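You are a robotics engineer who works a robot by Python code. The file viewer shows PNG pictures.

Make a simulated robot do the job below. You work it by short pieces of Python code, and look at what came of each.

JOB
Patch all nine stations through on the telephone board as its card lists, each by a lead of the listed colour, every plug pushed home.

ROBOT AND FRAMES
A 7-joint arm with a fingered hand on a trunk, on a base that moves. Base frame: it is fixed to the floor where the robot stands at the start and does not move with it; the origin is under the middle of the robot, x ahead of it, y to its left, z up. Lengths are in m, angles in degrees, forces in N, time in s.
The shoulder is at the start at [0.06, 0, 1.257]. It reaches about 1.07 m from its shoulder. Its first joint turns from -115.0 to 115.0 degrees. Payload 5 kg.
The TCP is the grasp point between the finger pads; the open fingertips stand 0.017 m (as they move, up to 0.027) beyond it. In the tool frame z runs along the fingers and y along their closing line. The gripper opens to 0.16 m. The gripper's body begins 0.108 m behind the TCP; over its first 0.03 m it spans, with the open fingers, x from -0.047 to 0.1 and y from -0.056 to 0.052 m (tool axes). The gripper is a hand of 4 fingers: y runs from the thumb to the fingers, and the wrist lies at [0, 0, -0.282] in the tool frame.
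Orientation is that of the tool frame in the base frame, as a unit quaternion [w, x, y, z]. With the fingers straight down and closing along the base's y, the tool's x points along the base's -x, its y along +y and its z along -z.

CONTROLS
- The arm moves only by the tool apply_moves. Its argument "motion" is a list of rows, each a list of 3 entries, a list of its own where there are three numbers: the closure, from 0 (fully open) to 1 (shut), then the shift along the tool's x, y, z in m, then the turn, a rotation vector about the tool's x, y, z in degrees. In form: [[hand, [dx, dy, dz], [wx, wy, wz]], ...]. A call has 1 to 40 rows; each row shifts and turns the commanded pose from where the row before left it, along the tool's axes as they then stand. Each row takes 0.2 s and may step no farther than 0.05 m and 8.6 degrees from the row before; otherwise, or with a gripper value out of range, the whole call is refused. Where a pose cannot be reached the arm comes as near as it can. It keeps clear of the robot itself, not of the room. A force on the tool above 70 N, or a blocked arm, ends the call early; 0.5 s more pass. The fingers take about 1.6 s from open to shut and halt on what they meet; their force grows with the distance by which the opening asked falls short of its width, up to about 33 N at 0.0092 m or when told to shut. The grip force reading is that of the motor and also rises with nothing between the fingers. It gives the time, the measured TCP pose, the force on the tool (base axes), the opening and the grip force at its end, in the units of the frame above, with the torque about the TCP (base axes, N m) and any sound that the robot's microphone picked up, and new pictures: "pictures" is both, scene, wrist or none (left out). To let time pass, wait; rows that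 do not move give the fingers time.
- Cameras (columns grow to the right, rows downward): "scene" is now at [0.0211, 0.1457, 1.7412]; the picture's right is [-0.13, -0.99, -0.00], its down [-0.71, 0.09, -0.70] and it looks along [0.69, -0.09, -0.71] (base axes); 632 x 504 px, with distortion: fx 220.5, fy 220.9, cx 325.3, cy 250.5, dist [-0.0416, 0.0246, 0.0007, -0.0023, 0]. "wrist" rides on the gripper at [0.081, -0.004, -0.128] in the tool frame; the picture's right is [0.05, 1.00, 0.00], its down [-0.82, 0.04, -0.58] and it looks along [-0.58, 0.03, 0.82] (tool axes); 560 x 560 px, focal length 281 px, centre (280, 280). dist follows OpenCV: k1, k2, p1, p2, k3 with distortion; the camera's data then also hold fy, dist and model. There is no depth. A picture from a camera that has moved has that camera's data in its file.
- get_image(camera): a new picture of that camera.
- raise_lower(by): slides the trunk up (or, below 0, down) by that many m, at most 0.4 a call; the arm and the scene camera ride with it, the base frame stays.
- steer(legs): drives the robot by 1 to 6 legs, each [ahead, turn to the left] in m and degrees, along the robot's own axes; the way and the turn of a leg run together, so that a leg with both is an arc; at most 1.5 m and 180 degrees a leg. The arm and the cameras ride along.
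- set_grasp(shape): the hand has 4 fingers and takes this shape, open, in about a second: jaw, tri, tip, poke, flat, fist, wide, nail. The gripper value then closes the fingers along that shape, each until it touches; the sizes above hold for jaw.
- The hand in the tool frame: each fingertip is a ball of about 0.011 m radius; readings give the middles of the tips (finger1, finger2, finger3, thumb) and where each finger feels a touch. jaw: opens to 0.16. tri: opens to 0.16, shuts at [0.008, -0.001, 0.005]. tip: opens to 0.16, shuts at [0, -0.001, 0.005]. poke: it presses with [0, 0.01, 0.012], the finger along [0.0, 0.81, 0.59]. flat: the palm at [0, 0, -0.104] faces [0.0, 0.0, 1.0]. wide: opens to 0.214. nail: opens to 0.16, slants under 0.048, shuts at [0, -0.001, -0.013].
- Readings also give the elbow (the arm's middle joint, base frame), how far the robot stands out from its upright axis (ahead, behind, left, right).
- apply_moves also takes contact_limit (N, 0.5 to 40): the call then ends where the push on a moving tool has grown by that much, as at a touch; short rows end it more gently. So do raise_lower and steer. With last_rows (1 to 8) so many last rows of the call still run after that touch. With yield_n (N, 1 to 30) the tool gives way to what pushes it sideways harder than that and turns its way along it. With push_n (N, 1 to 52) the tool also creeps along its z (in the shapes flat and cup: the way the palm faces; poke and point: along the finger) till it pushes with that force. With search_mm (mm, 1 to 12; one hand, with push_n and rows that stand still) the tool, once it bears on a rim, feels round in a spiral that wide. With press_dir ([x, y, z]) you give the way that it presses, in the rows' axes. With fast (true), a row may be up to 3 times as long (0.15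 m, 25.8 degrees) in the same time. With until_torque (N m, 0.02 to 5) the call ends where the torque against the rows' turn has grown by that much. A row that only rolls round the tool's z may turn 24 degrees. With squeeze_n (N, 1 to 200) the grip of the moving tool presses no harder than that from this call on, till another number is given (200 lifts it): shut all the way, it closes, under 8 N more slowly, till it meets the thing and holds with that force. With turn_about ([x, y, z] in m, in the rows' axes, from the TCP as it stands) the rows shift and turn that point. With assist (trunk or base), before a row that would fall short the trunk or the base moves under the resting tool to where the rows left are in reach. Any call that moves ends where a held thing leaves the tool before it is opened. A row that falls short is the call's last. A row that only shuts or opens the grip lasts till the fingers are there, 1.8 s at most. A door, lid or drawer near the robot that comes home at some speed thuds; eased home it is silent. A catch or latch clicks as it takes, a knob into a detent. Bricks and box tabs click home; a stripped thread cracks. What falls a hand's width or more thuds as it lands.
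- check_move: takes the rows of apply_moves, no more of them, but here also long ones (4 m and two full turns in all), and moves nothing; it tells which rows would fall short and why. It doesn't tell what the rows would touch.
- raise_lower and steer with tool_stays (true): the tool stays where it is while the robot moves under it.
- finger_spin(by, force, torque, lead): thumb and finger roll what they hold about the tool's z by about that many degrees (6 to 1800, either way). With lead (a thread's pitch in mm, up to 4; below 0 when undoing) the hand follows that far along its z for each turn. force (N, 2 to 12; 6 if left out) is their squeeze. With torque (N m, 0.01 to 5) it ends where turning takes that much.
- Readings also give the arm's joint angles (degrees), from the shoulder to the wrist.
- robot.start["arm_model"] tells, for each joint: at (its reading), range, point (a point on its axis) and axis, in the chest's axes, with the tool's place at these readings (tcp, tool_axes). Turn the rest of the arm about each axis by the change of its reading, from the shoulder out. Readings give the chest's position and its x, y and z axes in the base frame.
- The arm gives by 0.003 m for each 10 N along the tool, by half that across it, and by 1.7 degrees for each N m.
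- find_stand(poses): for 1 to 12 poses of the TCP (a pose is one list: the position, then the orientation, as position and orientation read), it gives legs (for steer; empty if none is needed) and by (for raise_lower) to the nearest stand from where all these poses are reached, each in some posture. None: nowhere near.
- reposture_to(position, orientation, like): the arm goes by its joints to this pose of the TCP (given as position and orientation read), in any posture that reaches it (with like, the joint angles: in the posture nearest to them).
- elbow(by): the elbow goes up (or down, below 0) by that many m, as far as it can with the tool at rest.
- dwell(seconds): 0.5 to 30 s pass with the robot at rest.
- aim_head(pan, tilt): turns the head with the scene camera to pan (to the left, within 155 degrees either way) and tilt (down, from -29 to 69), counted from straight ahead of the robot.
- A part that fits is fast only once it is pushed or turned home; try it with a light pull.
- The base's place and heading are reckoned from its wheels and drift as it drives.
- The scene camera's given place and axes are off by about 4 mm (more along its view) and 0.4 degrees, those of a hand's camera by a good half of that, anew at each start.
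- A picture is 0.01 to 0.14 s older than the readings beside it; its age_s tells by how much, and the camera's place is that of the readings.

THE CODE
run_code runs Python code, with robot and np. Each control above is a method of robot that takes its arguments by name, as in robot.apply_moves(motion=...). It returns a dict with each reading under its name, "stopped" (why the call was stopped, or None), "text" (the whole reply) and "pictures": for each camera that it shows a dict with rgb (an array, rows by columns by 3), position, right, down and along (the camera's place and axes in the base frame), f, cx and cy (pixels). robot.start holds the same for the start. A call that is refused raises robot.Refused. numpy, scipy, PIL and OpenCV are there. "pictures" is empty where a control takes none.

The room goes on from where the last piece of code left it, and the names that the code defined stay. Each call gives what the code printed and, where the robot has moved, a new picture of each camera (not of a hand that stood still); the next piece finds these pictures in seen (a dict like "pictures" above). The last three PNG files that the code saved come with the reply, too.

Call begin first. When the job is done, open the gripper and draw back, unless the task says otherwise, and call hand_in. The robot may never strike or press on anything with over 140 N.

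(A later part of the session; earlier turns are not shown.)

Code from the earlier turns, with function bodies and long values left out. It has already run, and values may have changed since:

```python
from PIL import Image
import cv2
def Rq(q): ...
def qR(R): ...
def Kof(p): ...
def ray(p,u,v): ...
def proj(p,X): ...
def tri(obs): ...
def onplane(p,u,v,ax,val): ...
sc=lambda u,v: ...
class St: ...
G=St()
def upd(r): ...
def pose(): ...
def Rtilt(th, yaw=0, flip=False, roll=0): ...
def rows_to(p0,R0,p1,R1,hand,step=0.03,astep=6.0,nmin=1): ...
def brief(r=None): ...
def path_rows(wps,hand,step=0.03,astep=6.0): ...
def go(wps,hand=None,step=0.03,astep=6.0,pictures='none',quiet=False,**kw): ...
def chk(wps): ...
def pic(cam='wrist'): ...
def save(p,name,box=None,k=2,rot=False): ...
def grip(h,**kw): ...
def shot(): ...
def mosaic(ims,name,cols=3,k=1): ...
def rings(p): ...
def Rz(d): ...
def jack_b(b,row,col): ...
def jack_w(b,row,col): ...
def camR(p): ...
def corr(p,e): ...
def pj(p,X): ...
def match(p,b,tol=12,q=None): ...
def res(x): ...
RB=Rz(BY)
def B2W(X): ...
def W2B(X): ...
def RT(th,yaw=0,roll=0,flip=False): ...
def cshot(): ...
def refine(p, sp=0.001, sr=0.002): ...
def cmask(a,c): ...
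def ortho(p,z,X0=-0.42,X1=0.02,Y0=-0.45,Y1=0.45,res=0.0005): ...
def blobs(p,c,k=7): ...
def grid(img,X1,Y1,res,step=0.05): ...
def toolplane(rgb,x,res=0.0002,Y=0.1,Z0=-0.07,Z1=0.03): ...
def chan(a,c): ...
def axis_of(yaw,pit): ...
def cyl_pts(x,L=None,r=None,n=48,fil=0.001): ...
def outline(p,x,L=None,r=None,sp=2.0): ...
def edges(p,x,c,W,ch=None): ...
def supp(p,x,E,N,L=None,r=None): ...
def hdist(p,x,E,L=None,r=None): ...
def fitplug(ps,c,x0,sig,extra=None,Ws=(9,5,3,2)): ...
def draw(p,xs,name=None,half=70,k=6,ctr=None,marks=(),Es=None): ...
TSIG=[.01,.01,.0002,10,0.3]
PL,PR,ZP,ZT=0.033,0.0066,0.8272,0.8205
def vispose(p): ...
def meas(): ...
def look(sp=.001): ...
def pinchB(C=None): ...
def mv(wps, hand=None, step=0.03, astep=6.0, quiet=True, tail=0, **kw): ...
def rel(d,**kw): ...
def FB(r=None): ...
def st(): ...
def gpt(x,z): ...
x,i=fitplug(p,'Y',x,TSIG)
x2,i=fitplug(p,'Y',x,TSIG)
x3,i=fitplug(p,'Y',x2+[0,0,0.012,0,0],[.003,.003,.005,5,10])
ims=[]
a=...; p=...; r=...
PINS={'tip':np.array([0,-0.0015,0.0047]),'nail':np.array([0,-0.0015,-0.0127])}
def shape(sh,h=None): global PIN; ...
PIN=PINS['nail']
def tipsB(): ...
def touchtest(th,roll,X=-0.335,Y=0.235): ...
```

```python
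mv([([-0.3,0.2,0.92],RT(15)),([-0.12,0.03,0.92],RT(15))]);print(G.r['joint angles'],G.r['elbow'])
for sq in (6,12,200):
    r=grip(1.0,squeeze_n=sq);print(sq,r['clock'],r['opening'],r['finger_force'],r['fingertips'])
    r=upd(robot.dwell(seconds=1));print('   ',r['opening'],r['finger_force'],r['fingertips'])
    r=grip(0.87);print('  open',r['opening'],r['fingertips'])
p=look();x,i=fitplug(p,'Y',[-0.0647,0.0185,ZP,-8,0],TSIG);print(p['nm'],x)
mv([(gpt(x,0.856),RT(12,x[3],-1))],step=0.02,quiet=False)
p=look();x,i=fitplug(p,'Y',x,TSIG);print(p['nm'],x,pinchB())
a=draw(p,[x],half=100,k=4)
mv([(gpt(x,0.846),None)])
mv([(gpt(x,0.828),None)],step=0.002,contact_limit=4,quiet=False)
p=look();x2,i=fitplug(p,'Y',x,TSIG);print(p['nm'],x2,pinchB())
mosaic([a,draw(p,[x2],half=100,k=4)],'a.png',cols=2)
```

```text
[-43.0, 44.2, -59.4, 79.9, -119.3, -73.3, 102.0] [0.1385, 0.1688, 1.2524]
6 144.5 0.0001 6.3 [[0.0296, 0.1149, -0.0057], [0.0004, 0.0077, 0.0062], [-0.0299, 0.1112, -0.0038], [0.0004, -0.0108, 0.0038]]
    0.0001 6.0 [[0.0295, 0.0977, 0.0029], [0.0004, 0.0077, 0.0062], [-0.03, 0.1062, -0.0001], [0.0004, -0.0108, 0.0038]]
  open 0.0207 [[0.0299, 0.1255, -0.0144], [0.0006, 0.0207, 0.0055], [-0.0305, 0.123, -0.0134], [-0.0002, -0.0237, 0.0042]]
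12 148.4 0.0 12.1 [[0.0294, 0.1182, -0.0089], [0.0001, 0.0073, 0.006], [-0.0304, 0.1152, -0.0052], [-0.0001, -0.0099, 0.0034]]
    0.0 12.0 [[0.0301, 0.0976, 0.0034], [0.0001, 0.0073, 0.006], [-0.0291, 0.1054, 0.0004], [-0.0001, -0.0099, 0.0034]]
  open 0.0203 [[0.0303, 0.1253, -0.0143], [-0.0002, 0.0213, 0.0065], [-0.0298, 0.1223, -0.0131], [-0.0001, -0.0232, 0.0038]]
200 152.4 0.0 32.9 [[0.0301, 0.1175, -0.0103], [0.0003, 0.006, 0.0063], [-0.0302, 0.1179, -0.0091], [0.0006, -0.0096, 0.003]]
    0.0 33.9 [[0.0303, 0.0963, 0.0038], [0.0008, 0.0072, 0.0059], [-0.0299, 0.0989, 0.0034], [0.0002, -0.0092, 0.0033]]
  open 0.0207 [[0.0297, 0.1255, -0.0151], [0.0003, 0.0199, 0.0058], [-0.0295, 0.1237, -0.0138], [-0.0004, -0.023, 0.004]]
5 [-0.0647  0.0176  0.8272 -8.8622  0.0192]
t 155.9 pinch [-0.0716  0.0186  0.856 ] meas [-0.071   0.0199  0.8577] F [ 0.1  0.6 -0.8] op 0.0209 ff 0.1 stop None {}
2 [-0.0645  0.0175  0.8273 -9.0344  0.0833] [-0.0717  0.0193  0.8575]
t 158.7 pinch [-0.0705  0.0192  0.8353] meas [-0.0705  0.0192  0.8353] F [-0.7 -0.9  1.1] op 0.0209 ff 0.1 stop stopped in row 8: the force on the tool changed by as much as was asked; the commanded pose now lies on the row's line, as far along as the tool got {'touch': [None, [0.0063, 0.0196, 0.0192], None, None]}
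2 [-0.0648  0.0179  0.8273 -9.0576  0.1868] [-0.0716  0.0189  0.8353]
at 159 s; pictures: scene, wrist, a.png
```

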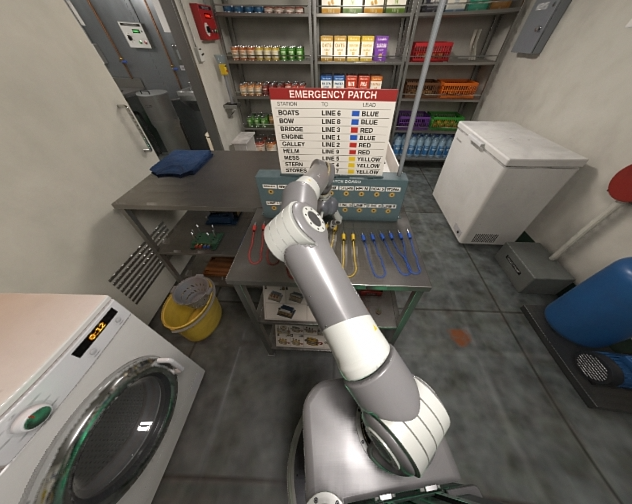

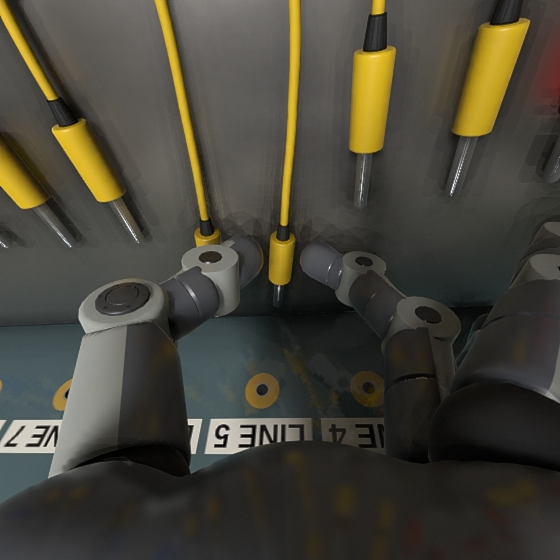

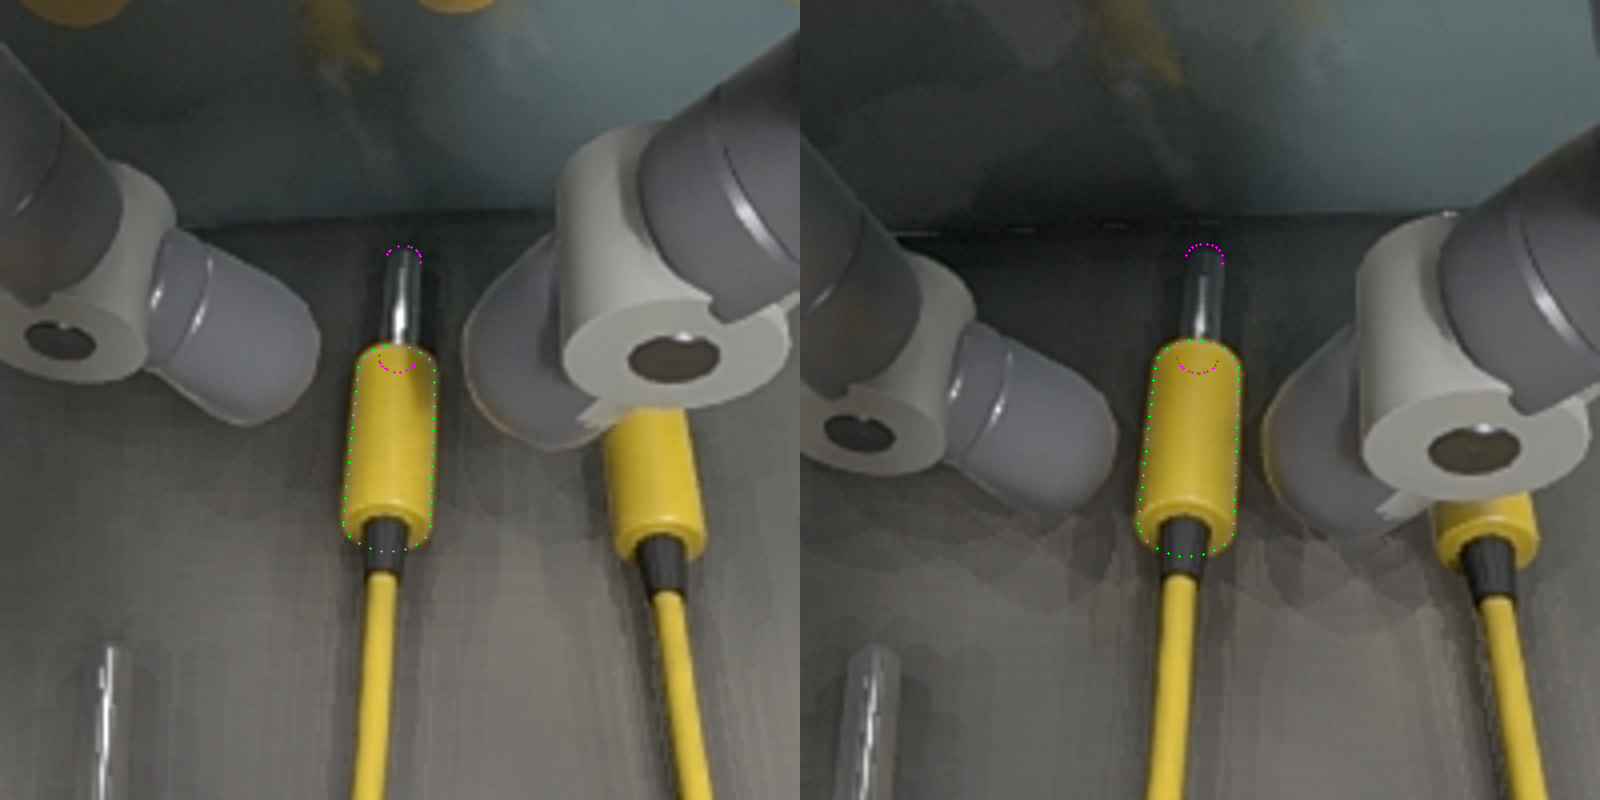

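```python
def tool_dir(dB): return [float(v) for v in G.C[1].T@(RB@np.array(dB,float))]
Z0=[0,0,0]
r=upd(robot.apply_moves(motion=[[G.hand,Z0,Z0]]*4,push_n=4,press_dir=tool_dir([0,0,-1])));G.C=meas();st()
G.hand=0.975
r=upd(robot.apply_moves(motion=[[G.hand,Z0,Z0]]*3,push_n=4,press_dir=tool_dir([0,0,-1]),squeeze_n=8));G.C=meas();st();print(r['fingertips'])
p=look();x2,i=fitplug(p,'Y',x,TSIG);print(p['nm'],x2,pinchB())
a=draw(p,[x2],half=70,k=6)
rel([0,0,0.016],step=0.004);st();print(G.r['fingertips'])
p=look();x3,i=fitplug(p,'Y',x2+[0,0,0.015,0,0],[.003,.003,.005,5,10]);print(p['nm'],x3,pinchB())
mosaic([a,draw(p,[x3],half=70,k=6)],'a.png',cols=2)
```

```text
t 159.8 pinch [-0.0704  0.0193  0.8348] meas [-0.0704  0.0193  0.8348] F [0.2 0.2 3.2] op 0.0222 ff 0.0 stop None {'touch': [None, [0.0062, 0.019, 0.0179], None, [0.0088, -0.025, 0.0187]]}
t 160.9 pinch [-0.069   0.0184  0.8358] meas [-0.069   0.0184  0.8358] F [-0.1 -1.   4.3] op 0.0082 ff 4.8 stop None {'touch': [None, [0.0014, 0.0055, 0.009], None, [0.0052, -0.0135, 0.0141]]}
[[0.0298, 0.1193, -0.0096], [-0.0006, 0.0132, 0.0061], [-0.0313, 0.1183, -0.0088], [0.0001, -0.0163, 0.005]]
1 [-0.0646  0.0161  0.8273 -9.1147  0.1788] [-0.0702  0.0176  0.8341]
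t 162.3 pinch [-0.0702  0.0186  0.8432] meas [-0.0702  0.0186  0.8432] F [0.1 0.3 0.5] op 0.0039 ff 6.1 stop stopped in row 4: the held thing left the tool; the commanded pose is now the measured one {}
t 162.3 pinch [-0.0702  0.0186  0.8432] meas [-0.0702  0.0186  0.8432] F [0.1 0.3 0.5] op 0.0039 ff 6.1 stop stopped in row 4: the held thing left the tool; the commanded pose is now the measured one {}
[[0.0299, 0.1146, -0.0075], [-0.0006, 0.0071, 0.0041], [-0.03, 0.1134, -0.0047], [0.0, -0.0116, 0.0038]]
1 [-0.0653  0.017   0.8378 -8.9429  7.2811] [-0.0709  0.0183  0.8434]
at 162 s; pictures: scene, wrist, a.png
```

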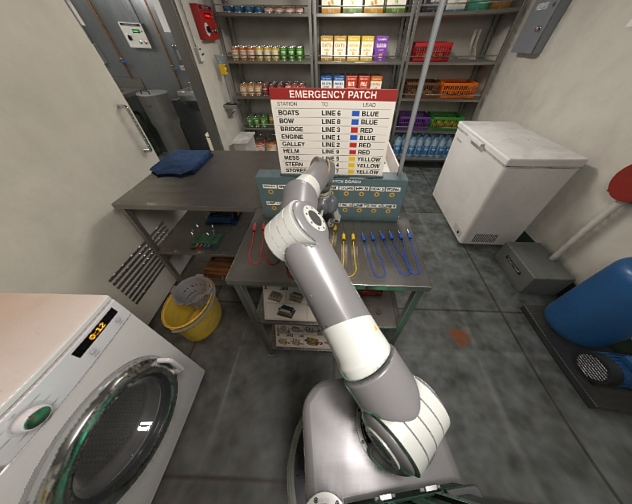

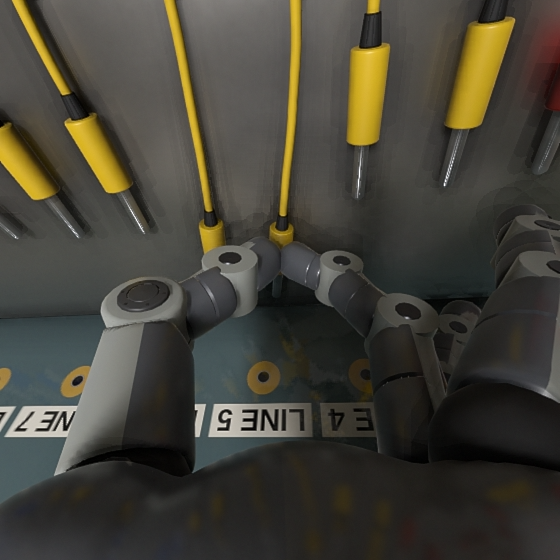

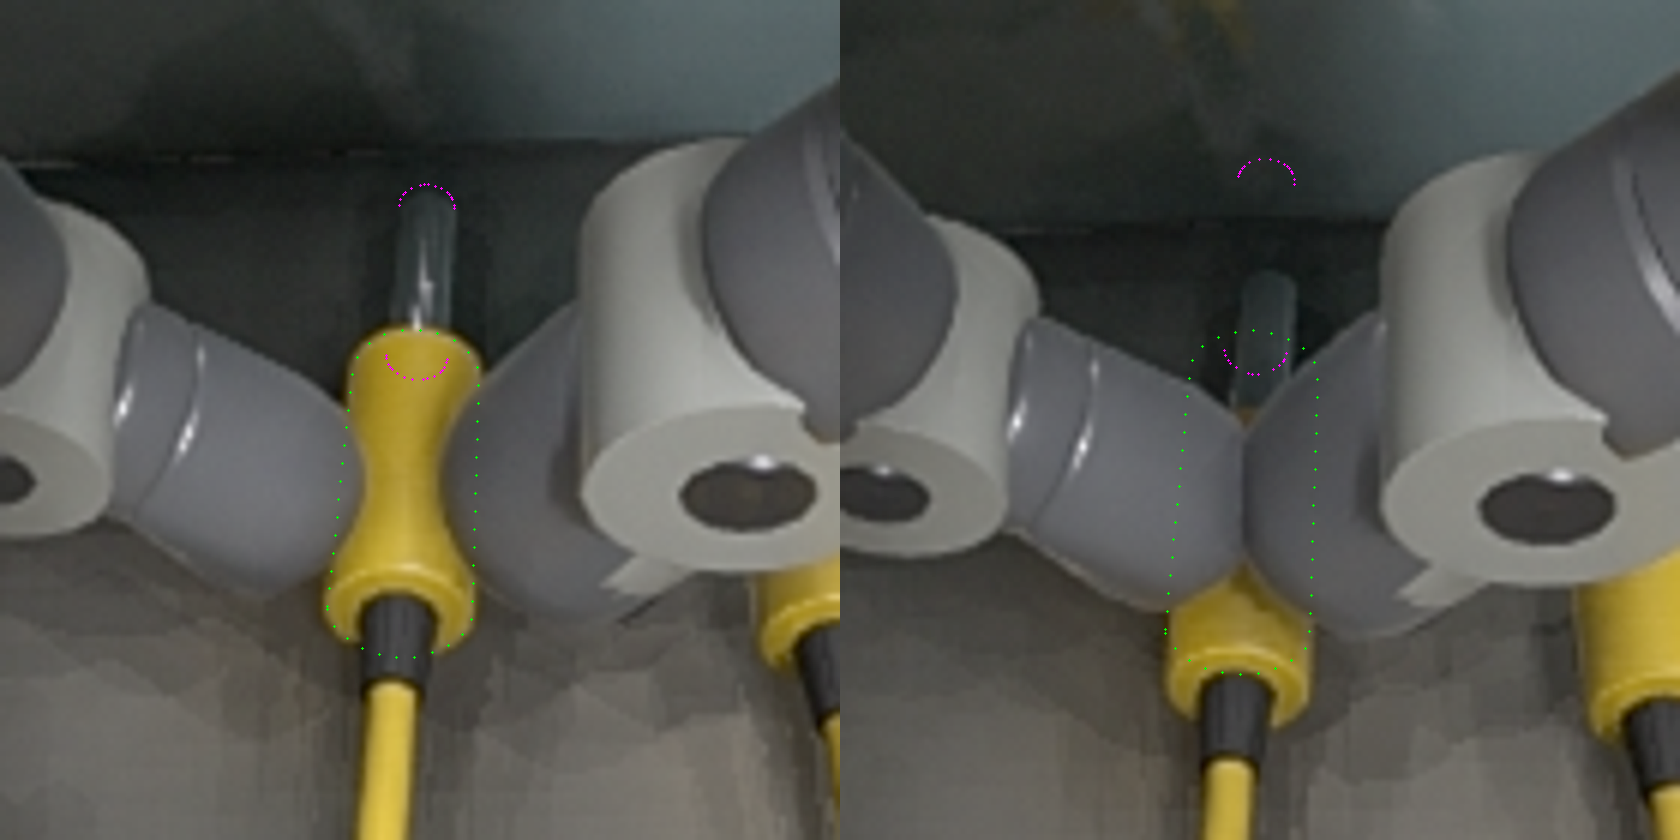

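```python
def still(n,h=None,**kw):
    if h is not None: G.hand=h
    r=upd(robot.apply_moves(motion=[[float(G.hand),Z0,Z0]]*n,**kw))
    if 'push_n' in kw or r['stopped']: G.C=meas()
    return r
def locate(c,x0,sig=None):
    p=look();x,i=fitplug(p,c,x0,sig or TSIG);G.fit=i
    return x
def descend(c,x,th,roll=0,h=0.87,gb=0.007,show=None):
    # hover, measure, go down to a touch
    g=lambda x,z:np.r_[(x[:3]-gb*axis_of(x[3],0))[:2],z]
    mv([(g(x,0.862),RT(th,x[3],roll))],hand=h,step=0.02)
    x=locate(c,x);print('plug',x.round(4),G.fit['n'],round(G.fit['med'],2),'rings',G.p['nm'])
    if show is not None: show.append(draw(G.p,[x],half=100,k=3))
    mv([(g(x,0.846),RT(th,x[3],roll))],step=0.008)
    r=mv([(g(x,0.826),None)],step=0.002,contact_limit=3.5)
    return x
def drag(x,to,yaw=None,push=3,via=None):
    dn=tool_dir([0,0,-1])
    still(3,push_n=push,press_dir=dn)
    still(3,h=0.965,push_n=push,press_dir=dn,squeeze_n=5);st()
    P0=pinchB();R0=G.C[1];dy=0 if yaw is None else yaw-x[3]
    off=Rz(dy)[:2,:2]@(P0[:2]-x[:2])
    wps=[(np.r_[np.array(v)+off,P0[2]],None) for v in (via or [])]+[(np.r_[np.array(to)+off,P0[2]],Rz(dy)@R0)]
    r=mv(wps,step=0.006,astep=2,push_n=push,press_dir=dn,tail=1);G.C=meas();st()
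    still(2,h=0.87)
    rel([0,0,0.03],step=0.01)
    return np.array([to[0],to[1],ZP,x[3]+dy,0])
rel([0,0,0.015],hand=0.87)
ims=[]
x=descend('Y',np.array([-0.0646,0.0165,ZP,-9,0]),8,-1,gb=0.002,show=ims)
xn=drag(x,[-0.155,0.022],yaw=-3)
xn=locate('Y',xn);print(xn);ims.append(draw(G.p,[xn],half=100,k=3))
mosaic(ims,'a.png',cols=2)
mv([([-0.17,0.0,0.98],RT(-5))]);p=look()
```

```text
plug [-0.0648  0.0167  0.8272 -9.6104  0.0608] 61 0.01 rings 1
t 166.9 pinch [-0.0662  0.0152  0.8339] meas [-0.0662  0.0152  0.8339] F [0.6 0.  0.6] op 0.0205 ff 0.1 stop stopped in row 9: the force on the tool changed by as much as was asked; the commanded pose now lies on the row's line, as far along as the tool got {'touch': [None, [0.006, 0.0183, 0.0186], None, None]}
t 168.7 pinch [-0.0663  0.0169  0.8346] meas [-0.0663  0.0169  0.8346] F [ 0.2 -0.4  2.4] op 0.0109 ff 5.0 stop None {'touch': [None, [0.0002, 0.005, 0.0088], None, [0.0046, -0.0133, 0.0134]]}
t 172.3 pinch [-0.1562  0.0212  0.8345] meas [-0.1562  0.0212  0.8345] F [ 0.7 -0.3  4.8] op 0.0102 ff 4.8 stop None {'touch': [None, [0.0006, 0.0054, 0.0089], None, [0.0047, -0.0125, 0.0128]]}
[ -0.1528   0.023    0.8273 -11.4018   0.0402]
at 176 s; pictures: scene, wrist, a.png
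```

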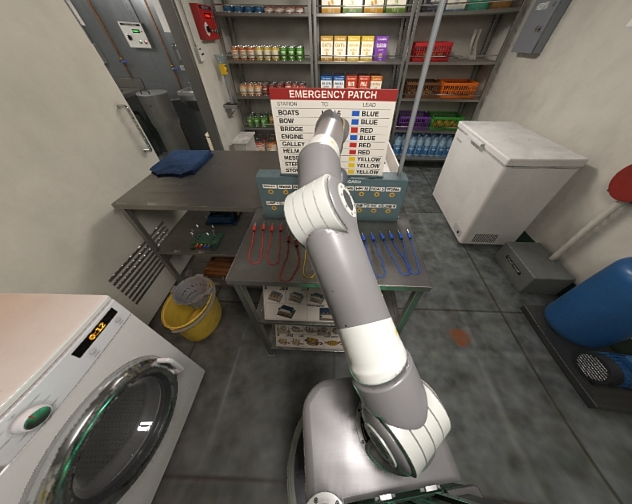

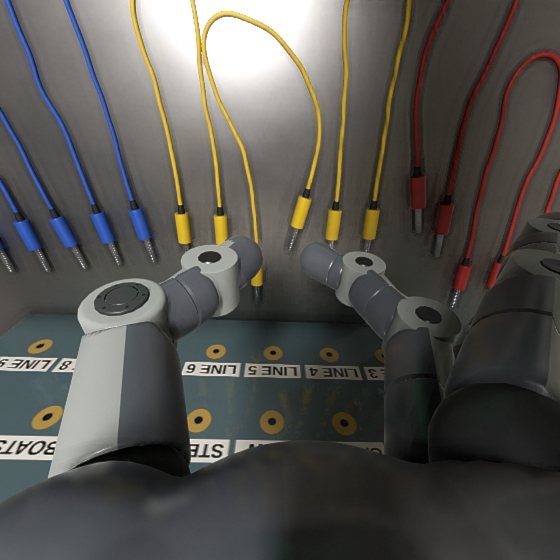

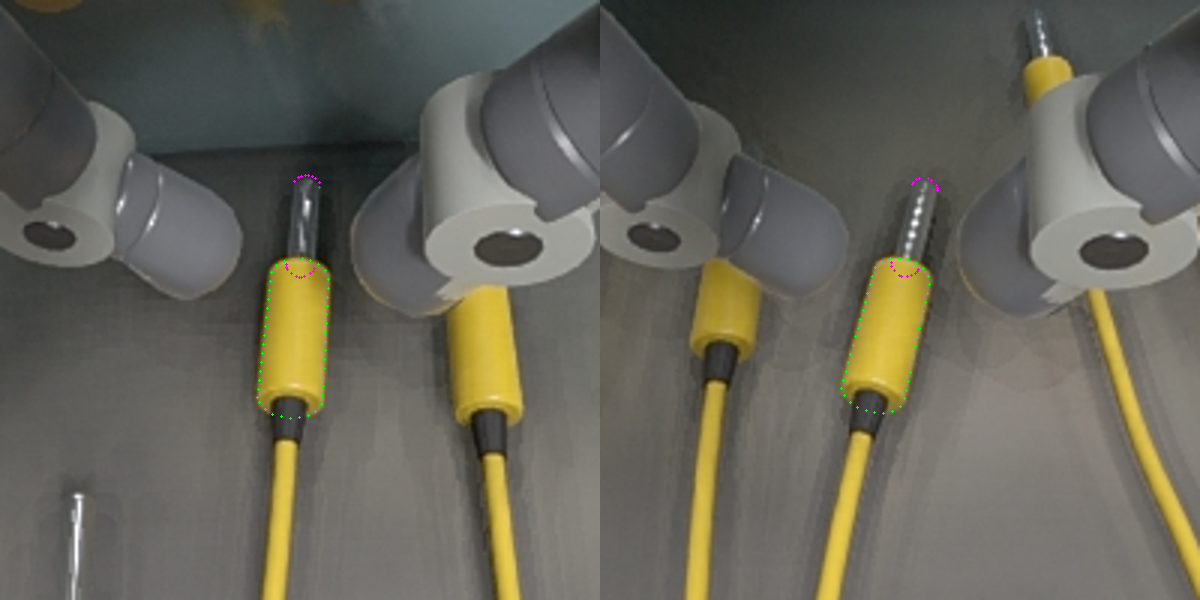

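```python
def plan(ps,name='a.png',X0=-0.40,Y0=-0.40,Y1=0.40,res=0.0005,z=None):
    z=z or ZP
    ps=sorted(ps,key=lambda p:-W2B(p['position'])[1]);ys=[W2B(p['position'])[1] for p in ps]
    os_=[ortho(p,z,X0=X0,Y0=Y0,Y1=Y1,res=res) for p in ps];M=os_[0].copy()
    for k in range(1,len(ps)):
        u=max(0,int((Y1-(ys[k-1]+ys[k])/2)/res));M[:,u:]=os_[k][:,u:]
    M=(255*(M/255.)**0.8).astype(np.uint8)
    Image.fromarray(grid(M,0.02,Y1,res)).save(name)
save(p,'b.png',k=2,rot=True)
mv([([-0.19,0.16,1.0],RT(-8))],hand=0.3);p1=look()
plan([p1],Y0=-0.1)
```

```text
at 178 s; pictures: scene, wrist, b.png, a.png
```

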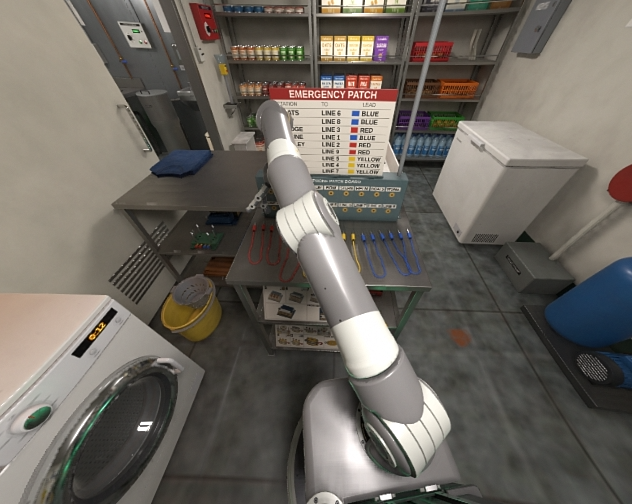

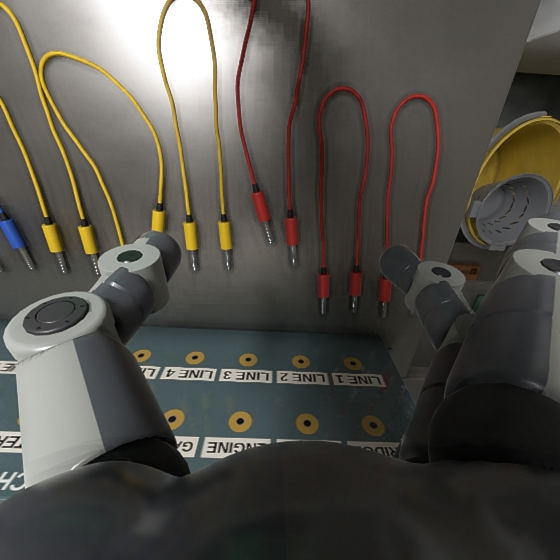

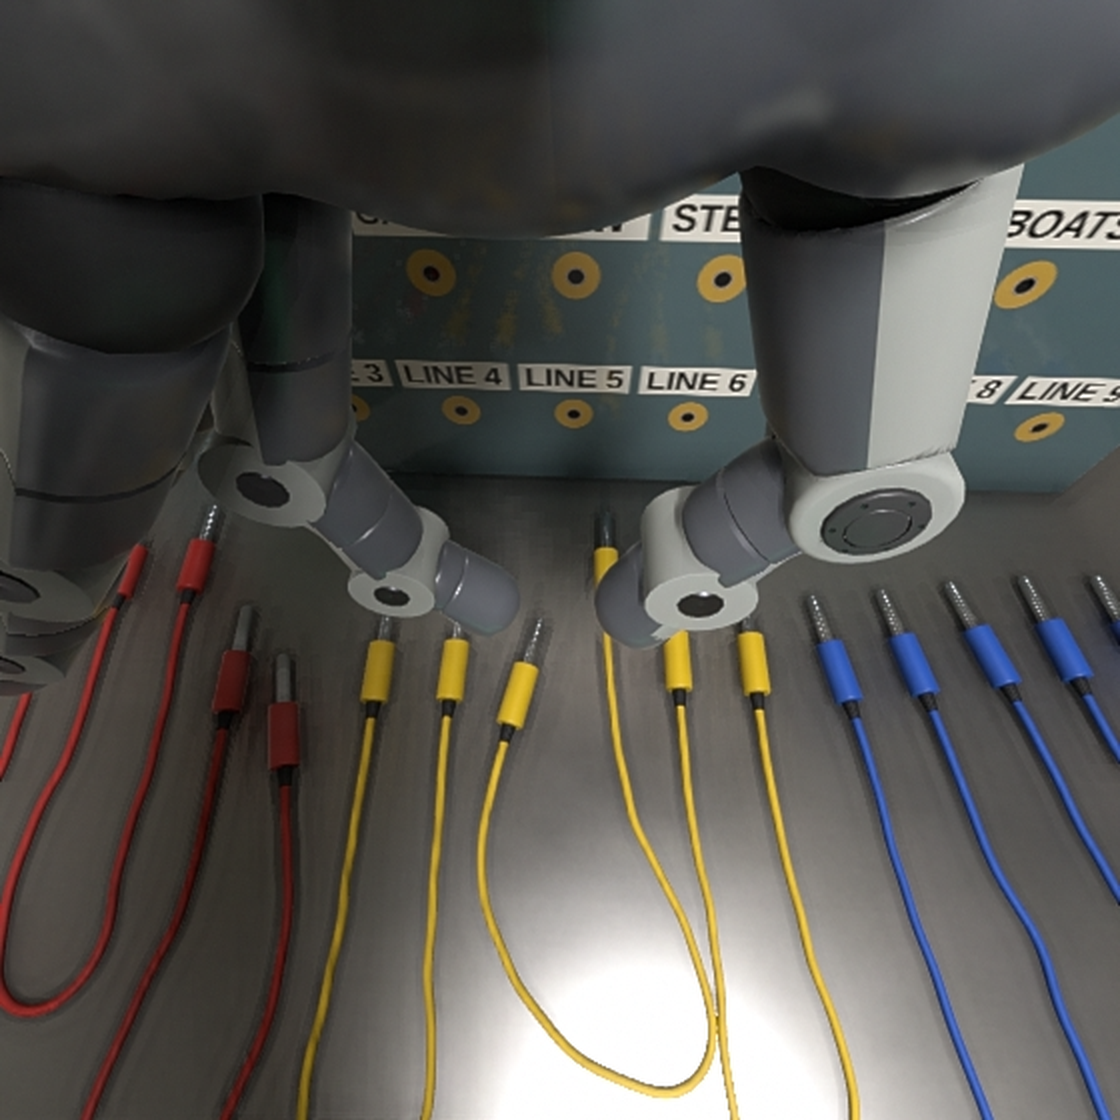

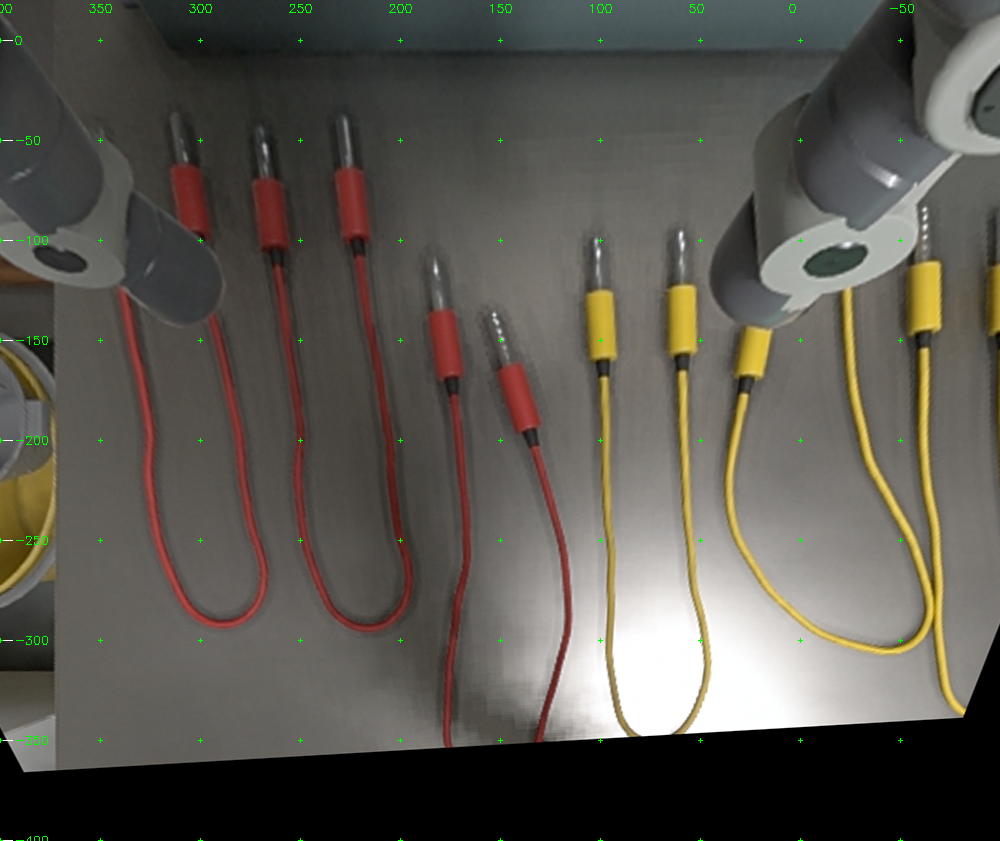

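```python
mv([([-0.15,0.0,0.98],RT(10))])
for sh in ('tip','nail'):
    shape(sh)
    for h in (0.87,0.93,0.96,0.985,1.0):
        grip(h,squeeze_n=8);a=G.r['fingertips'];r=upd(robot.dwell(seconds=2));b=r['fingertips'];r=upd(robot.dwell(seconds=3));c=r['fingertips']
        print(sh,h,r['opening'],r['finger_force'],a[0],b[0],c[0],c[2])
grip(0.86)
```

```text
tip 0.87 0.021 0.1 [0.0303, 0.12, -0.0102] [0.0296, 0.1203, -0.0111] [0.0296, 0.1233, -0.015] [-0.0305, 0.1251, -0.0149]
tip 0.93 0.011 0.1 [0.0297, 0.1253, -0.0149] [0.0297, 0.1253, -0.0149] [0.0297, 0.1253, -0.0149] [-0.0307, 0.1248, -0.0136]
tip 0.96 0.0053 0.0 [0.0297, 0.1253, -0.0149] [0.0297, 0.1253, -0.0149] [0.0297, 0.1253, -0.0149] [-0.03, 0.1255, -0.0156]
tip 0.985 0.0 7.4 [0.0293, 0.1146, -0.0075] [0.0298, 0.0941, 0.0047] [0.0298, 0.0941, 0.0047] [-0.0304, 0.0946, 0.006]
tip 1.0 0.0 8.2 [0.0298, 0.0941, 0.0047] [0.0298, 0.0941, 0.0047] [0.0298, 0.0941, 0.0047] [-0.0304, 0.0946, 0.006]
nail 0.87 0.021 0.0 [0.0289, 0.1238, -0.0136] [0.0303, 0.1218, -0.0134] [0.0303, 0.1218, -0.0134] [-0.0299, 0.1212, -0.0117]
nail 0.93 0.0113 0.1 [0.0307, 0.1239, -0.0137] [0.0293, 0.123, -0.0127] [0.0293, 0.123, -0.0127] [-0.0301, 0.126, -0.0151]
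nail 0.96 0.0073 0.1 [0.0301, 0.1193, -0.0112] [0.0301, 0.1193, -0.0112] [0.0301, 0.1193, -0.0112] [-0.03, 0.1251, -0.0157]
nail 0.985 0.0001 8.0 [0.0302, 0.1134, -0.0051] [0.0297, 0.0944, 0.0044] [0.0297, 0.0944, 0.0044] [-0.0302, 0.0939, 0.0037]
nail 1.0 0.0001 7.5 [0.0297, 0.0944, 0.0044] [0.0297, 0.0944, 0.0044] [0.0297, 0.0944, 0.0044] [-0.0302, 0.0939, 0.0037]
at 249 s; pictures: scene, wrist
```

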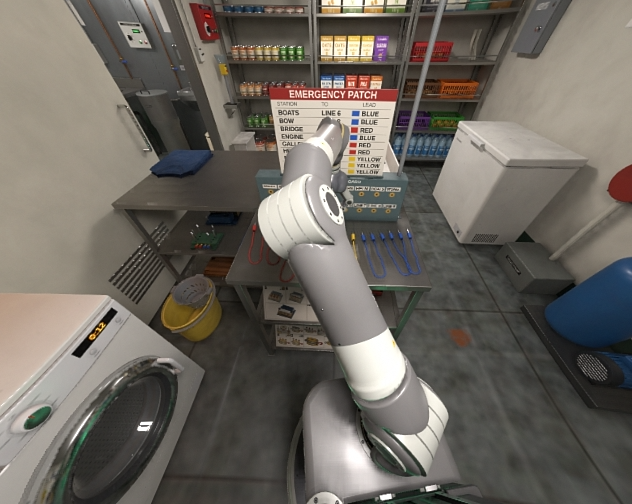

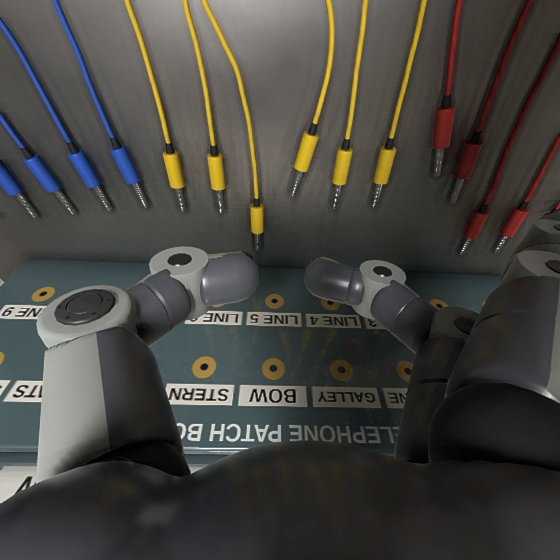

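```python
def slide(c,x,to,yaw=None,push=2.5,via=None,th=6,roll=0,show=None,gb=0.002,h=0.955):
    g=lambda x,z:np.r_[(x[:3]-gb*axis_of(x[3],0))[:2],z]
    x=np.array(x,float)
    if G.shape!='tip': shape('tip')
    mv([(g(x,0.872),RT(th,x[3],roll))],hand=0.8,step=0.025)
    x=locate(c,x);print('plug',x.round(4),G.fit['n'],round(G.fit['med'],2),'rings',G.p['nm'])
    if show is not None: show.append(draw(G.p,[x],half=100,k=3))
    if G.fit['n']<25: print('poor fit');return None
    mv([(g(x,0.850),RT(th,x[3],roll))],step=0.008,hand=h,tail=1)
    r=mv([(g(x,0.830),None)],step=0.002,contact_limit=3)
    dn=tool_dir([0,0,-1]);still(3,push_n=push,press_dir=dn)
    P0=pinchB();R0=G.C[1];dy=0 if yaw is None else yaw-x[3]
    off=Rz(dy)[:2,:2]@(-gb*axis_of(x[3],0)[:2]);d0=P0[:2]-g(x,0)[:2]
    wps=[(np.r_[np.array(v)+off+d0,P0[2]],None) for v in (via or [])]+[(np.r_[np.array(to)+off+d0,P0[2]],Rz(dy)@R0)]
    r=mv(wps,step=0.006,astep=2,push_n=push,press_dir=dn,tail=1);G.C=meas();st();print(' spare',r['fingertips'][0])
    rel([0,0,0.012],step=0.006);rel([0,0,0.022],step=0.011,hand=0.8,tail=1)
    xn=locate(c,np.array([to[0],to[1],ZP,x[3]+dy,0]));print('now',xn.round(4),G.fit['n'],round(G.fit['med'],2))
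    if show is not None: show.append(draw(G.p,[xn],half=100,k=3))
    return xn
ims=[]
xb=slide('Y',[-0.0703,-0.0234,ZP,-7,0],[-0.060,-0.003],yaw=0,show=ims)
mosaic(ims,'a.png',cols=2)
```

```text
plug [-0.0785 -0.0227  0.8272  0.7871  0.0192] 63 0.02 rings 2
t 256.3 pinch [-0.079  -0.0241  0.8356] meas [-0.079  -0.0241  0.8356] F [-0.3 -0.5  1.7] op 0.0082 ff 0.0 stop stopped in row 10: the force on the tool changed by as much as was asked; the commanded pose now lies on the row's line, as far along as the tool got {'touch': [None, [-0.0003, 0.006, 0.0098], None, [0.0014, -0.007, 0.0105]]}
t 258.8 pinch [-0.0607 -0.0054  0.8356] meas [-0.0607 -0.0054  0.8356] F [-0.3 -0.6  2.2] op 0.0076 ff 0.0 stop None {'touch': [None, [-0.0006, 0.0058, 0.0102], None, [0.0025, -0.0089, 0.012]]}
 spare [0.0304, 0.1255, -0.015]
now [-0.062  -0.0037  0.8273  4.8468  0.0565] 62 0.05
at 261 s; pictures: scene, wrist, a.png
```

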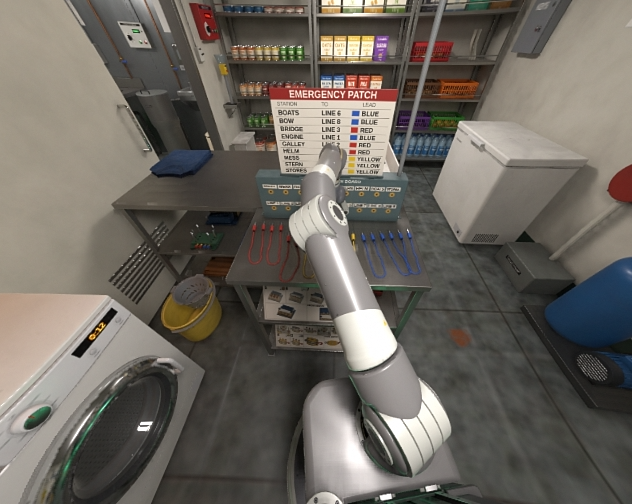

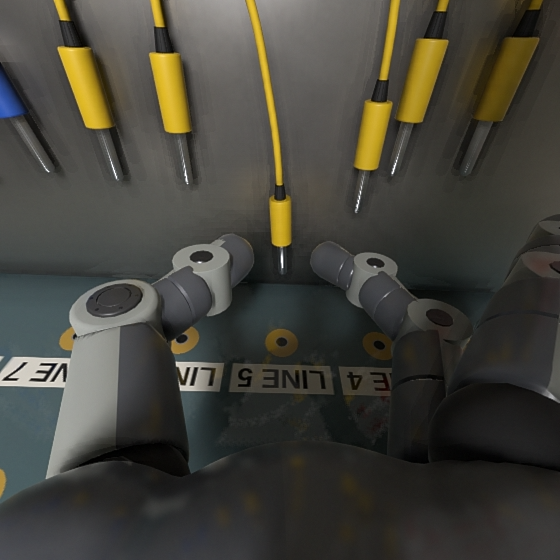

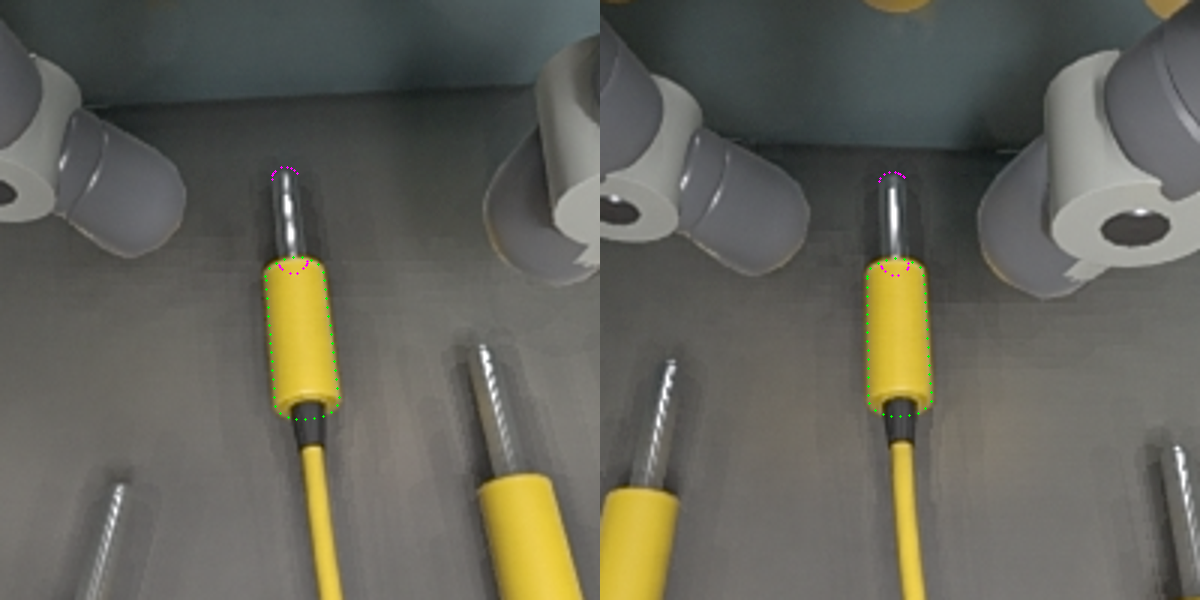

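```python
def nailpick(c,x,th=4,roll=0,gb=0.007,sq=6,show=None,dyaw=0,lift=0.032,h=0.855,hz=0.875):
    g=lambda x,z:np.r_[(x[:3]-gb*axis_of(x[3],0))[:2],z]
    x=np.array(x,float)
    if G.shape!='nail': shape('nail')
    mv([(g(x,hz),RT(th,x[3]+dyaw,roll))],hand=0.8,step=0.025)
    x=locate(c,x);print('plug',x.round(4),G.fit['n'],round(G.fit['med'],2),'rings',G.p['nm'])
    if show is not None: show.append(draw(G.p,[x],half=70,k=5))
    if G.fit['n']<25: print('poor fit');return None
    mv([(g(x,0.846),RT(th,x[3]+dyaw,roll))],step=0.008,hand=h,tail=1)
    r=mv([(g(x,0.826),None)],step=0.002,contact_limit=3)
    dn=tool_dir([0,0,-1]);still(3,push_n=3,press_dir=dn);st()
    still(1,h=1.0,push_n=3,press_dir=dn,squeeze_n=sq);st()
    r=rel([0,0,lift],step=0.008);st();print(r['fingertips'])
    return x
rel([-0.02,0,0.03])
ims=[]
x=nailpick('Y',xb,show=ims)
p=look();x3,i=fitplug(p,'Y',x+[0,0,0.030,0,0],[.003,.003,.005,5,10]);print(p['nm'],x3,pinchB(),i['n'],i['med'])
ims.append(draw(p,[x3],half=70,k=5));mosaic(ims,'a.png',cols=2)
```

```text
plug [-0.0619 -0.0037  0.8273  4.8308  0.1032] 62 0.03 rings 2
t 268.4 pinch [-0.068  -0.0054  0.8322] meas [-0.068  -0.0054  0.8322] F [ 1.2 -0.4  1.2] op 0.0235 ff 0.1 stop stopped in row 10: the force on the tool changed by as much as was asked; the commanded pose now lies on the row's line, as far along as the tool got {'touch': [None, [0.0055, 0.0149, -0.0022], None, None]}
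t 269.1 pinch [-0.068  -0.0055  0.8322] meas [-0.068  -0.0055  0.8322] F [ 0.2 -0.   1.9] op 0.0234 ff 0.0 stop None {'touch': [None, [0.0066, 0.0149, -0.0022], None, None]}
t 270.2 pinch [-0.0686 -0.006   0.8308] meas [-0.0686 -0.006   0.8308] F [-0.6  0.3  2.7] op 0.0108 ff 5.5 stop None {'touch': [[0.0316, 0.1225, -0.0052], [0.0015, 0.007, -0.0085], None, [0.0022, -0.0091, -0.0085]]}
t 271.5 pinch [-0.0686 -0.006   0.8628] meas [-0.0687 -0.0061  0.8615] F [-0.2  1.4  0.2] op 0.0073 ff 6.6 stop None {'touch': [None, [-0.0005, 0.0052, -0.0082], None, [0.0, -0.0071, -0.0105]]}
[[0.0303, 0.1009, 0.0016], [0.0, 0.013, -0.0119], [-0.0301, 0.098, 0.003], [0.0, -0.0179, -0.0143]]
1 [-0.0632 -0.0064  0.8562  5.1598  2.8163] [-0.0699 -0.006   0.8607] 53 0.1879494489722333
at 272 s; pictures: scene, wrist, a.png
```

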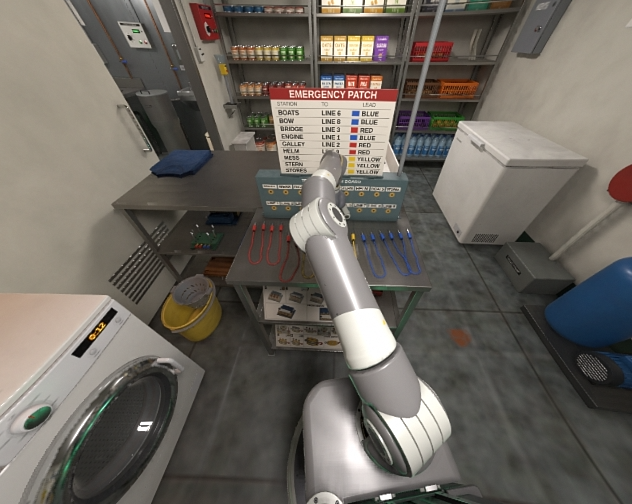

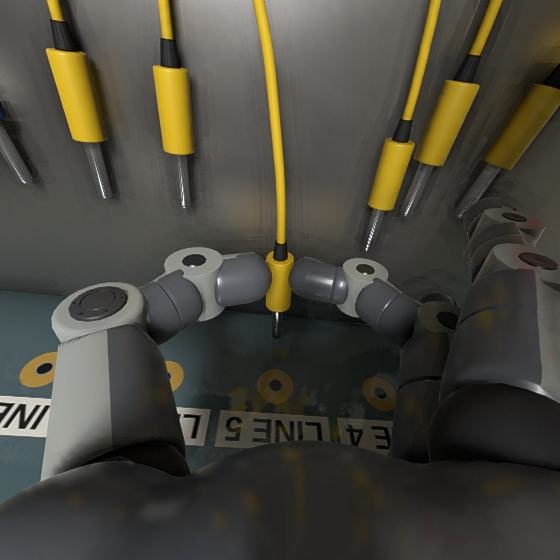

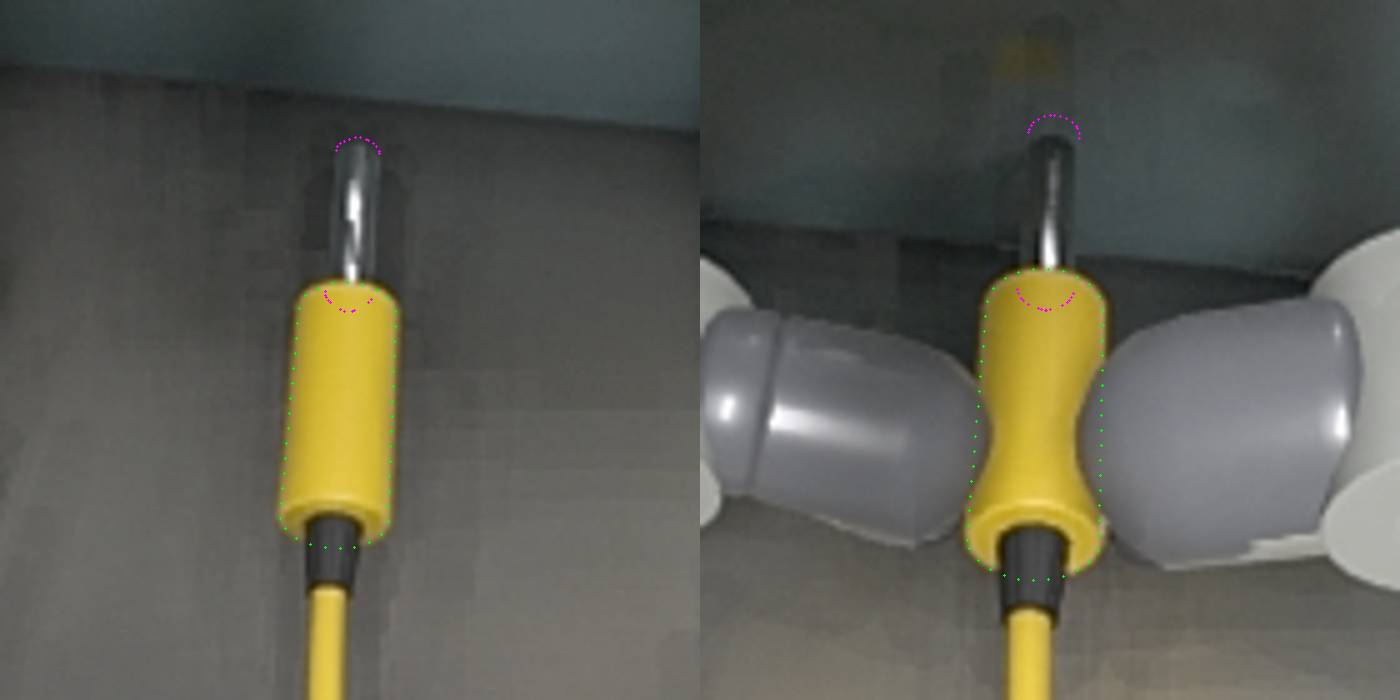

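```python
ims=[draw(p,[x3],half=60,k=6)];c0=pj(p,B2W(x3[:3]+0.01*axis_of(*x3[3:5])))[0]
for k in range(2):
    r=upd(robot.dwell(seconds=2.5));st();print(r['fingertips'])
    p=look();x4,i=fitplug(p,'Y',x3,[.003,.003,.005,5,10]);print(x4,pinchB(),i['n'],i['med'])
    ims.append(draw(p,[x4],half=60,k=6,ctr=c0))
mosaic(ims,'a.png',cols=3,k=0.9)
```

```text
t 274.0 pinch [-0.0699 -0.006   0.8607] meas [-0.0687 -0.006   0.8613] F [-0.  -0.1 -0.3] op 0.0073 ff 5.9 stop None {'touch': [None, [-0.0002, 0.0052, -0.0092], None, [0.0001, -0.0081, -0.0101]]}
[[0.0295, 0.0942, 0.0041], [0.0, 0.013, -0.0119], [-0.0296, 0.0943, 0.0031], [0.0, -0.0179, -0.0143]]
[-0.0632 -0.0062  0.8563  5.1296  2.7336] [-0.0698 -0.0058  0.8607] 53 0.1654055354527486
t 276.5 pinch [-0.0698 -0.0058  0.8607] meas [-0.0687 -0.0061  0.8612] F [-0.2  0.2 -0.2] op 0.0073 ff 6.4 stop None {'touch': [None, [0.0004, 0.0053, -0.0098], None, [-0.0003, -0.0086, -0.0102]]}
[[0.0295, 0.0942, 0.0041], [0.0, 0.013, -0.0119], [-0.0296, 0.0943, 0.0031], [0.0, -0.0179, -0.0143]]
[-0.0634 -0.006   0.8564  5.1479  2.8204] [-0.0699 -0.0056  0.8606] 53 0.17803550936940837
at 277 s; pictures: scene, wrist, a.png
```

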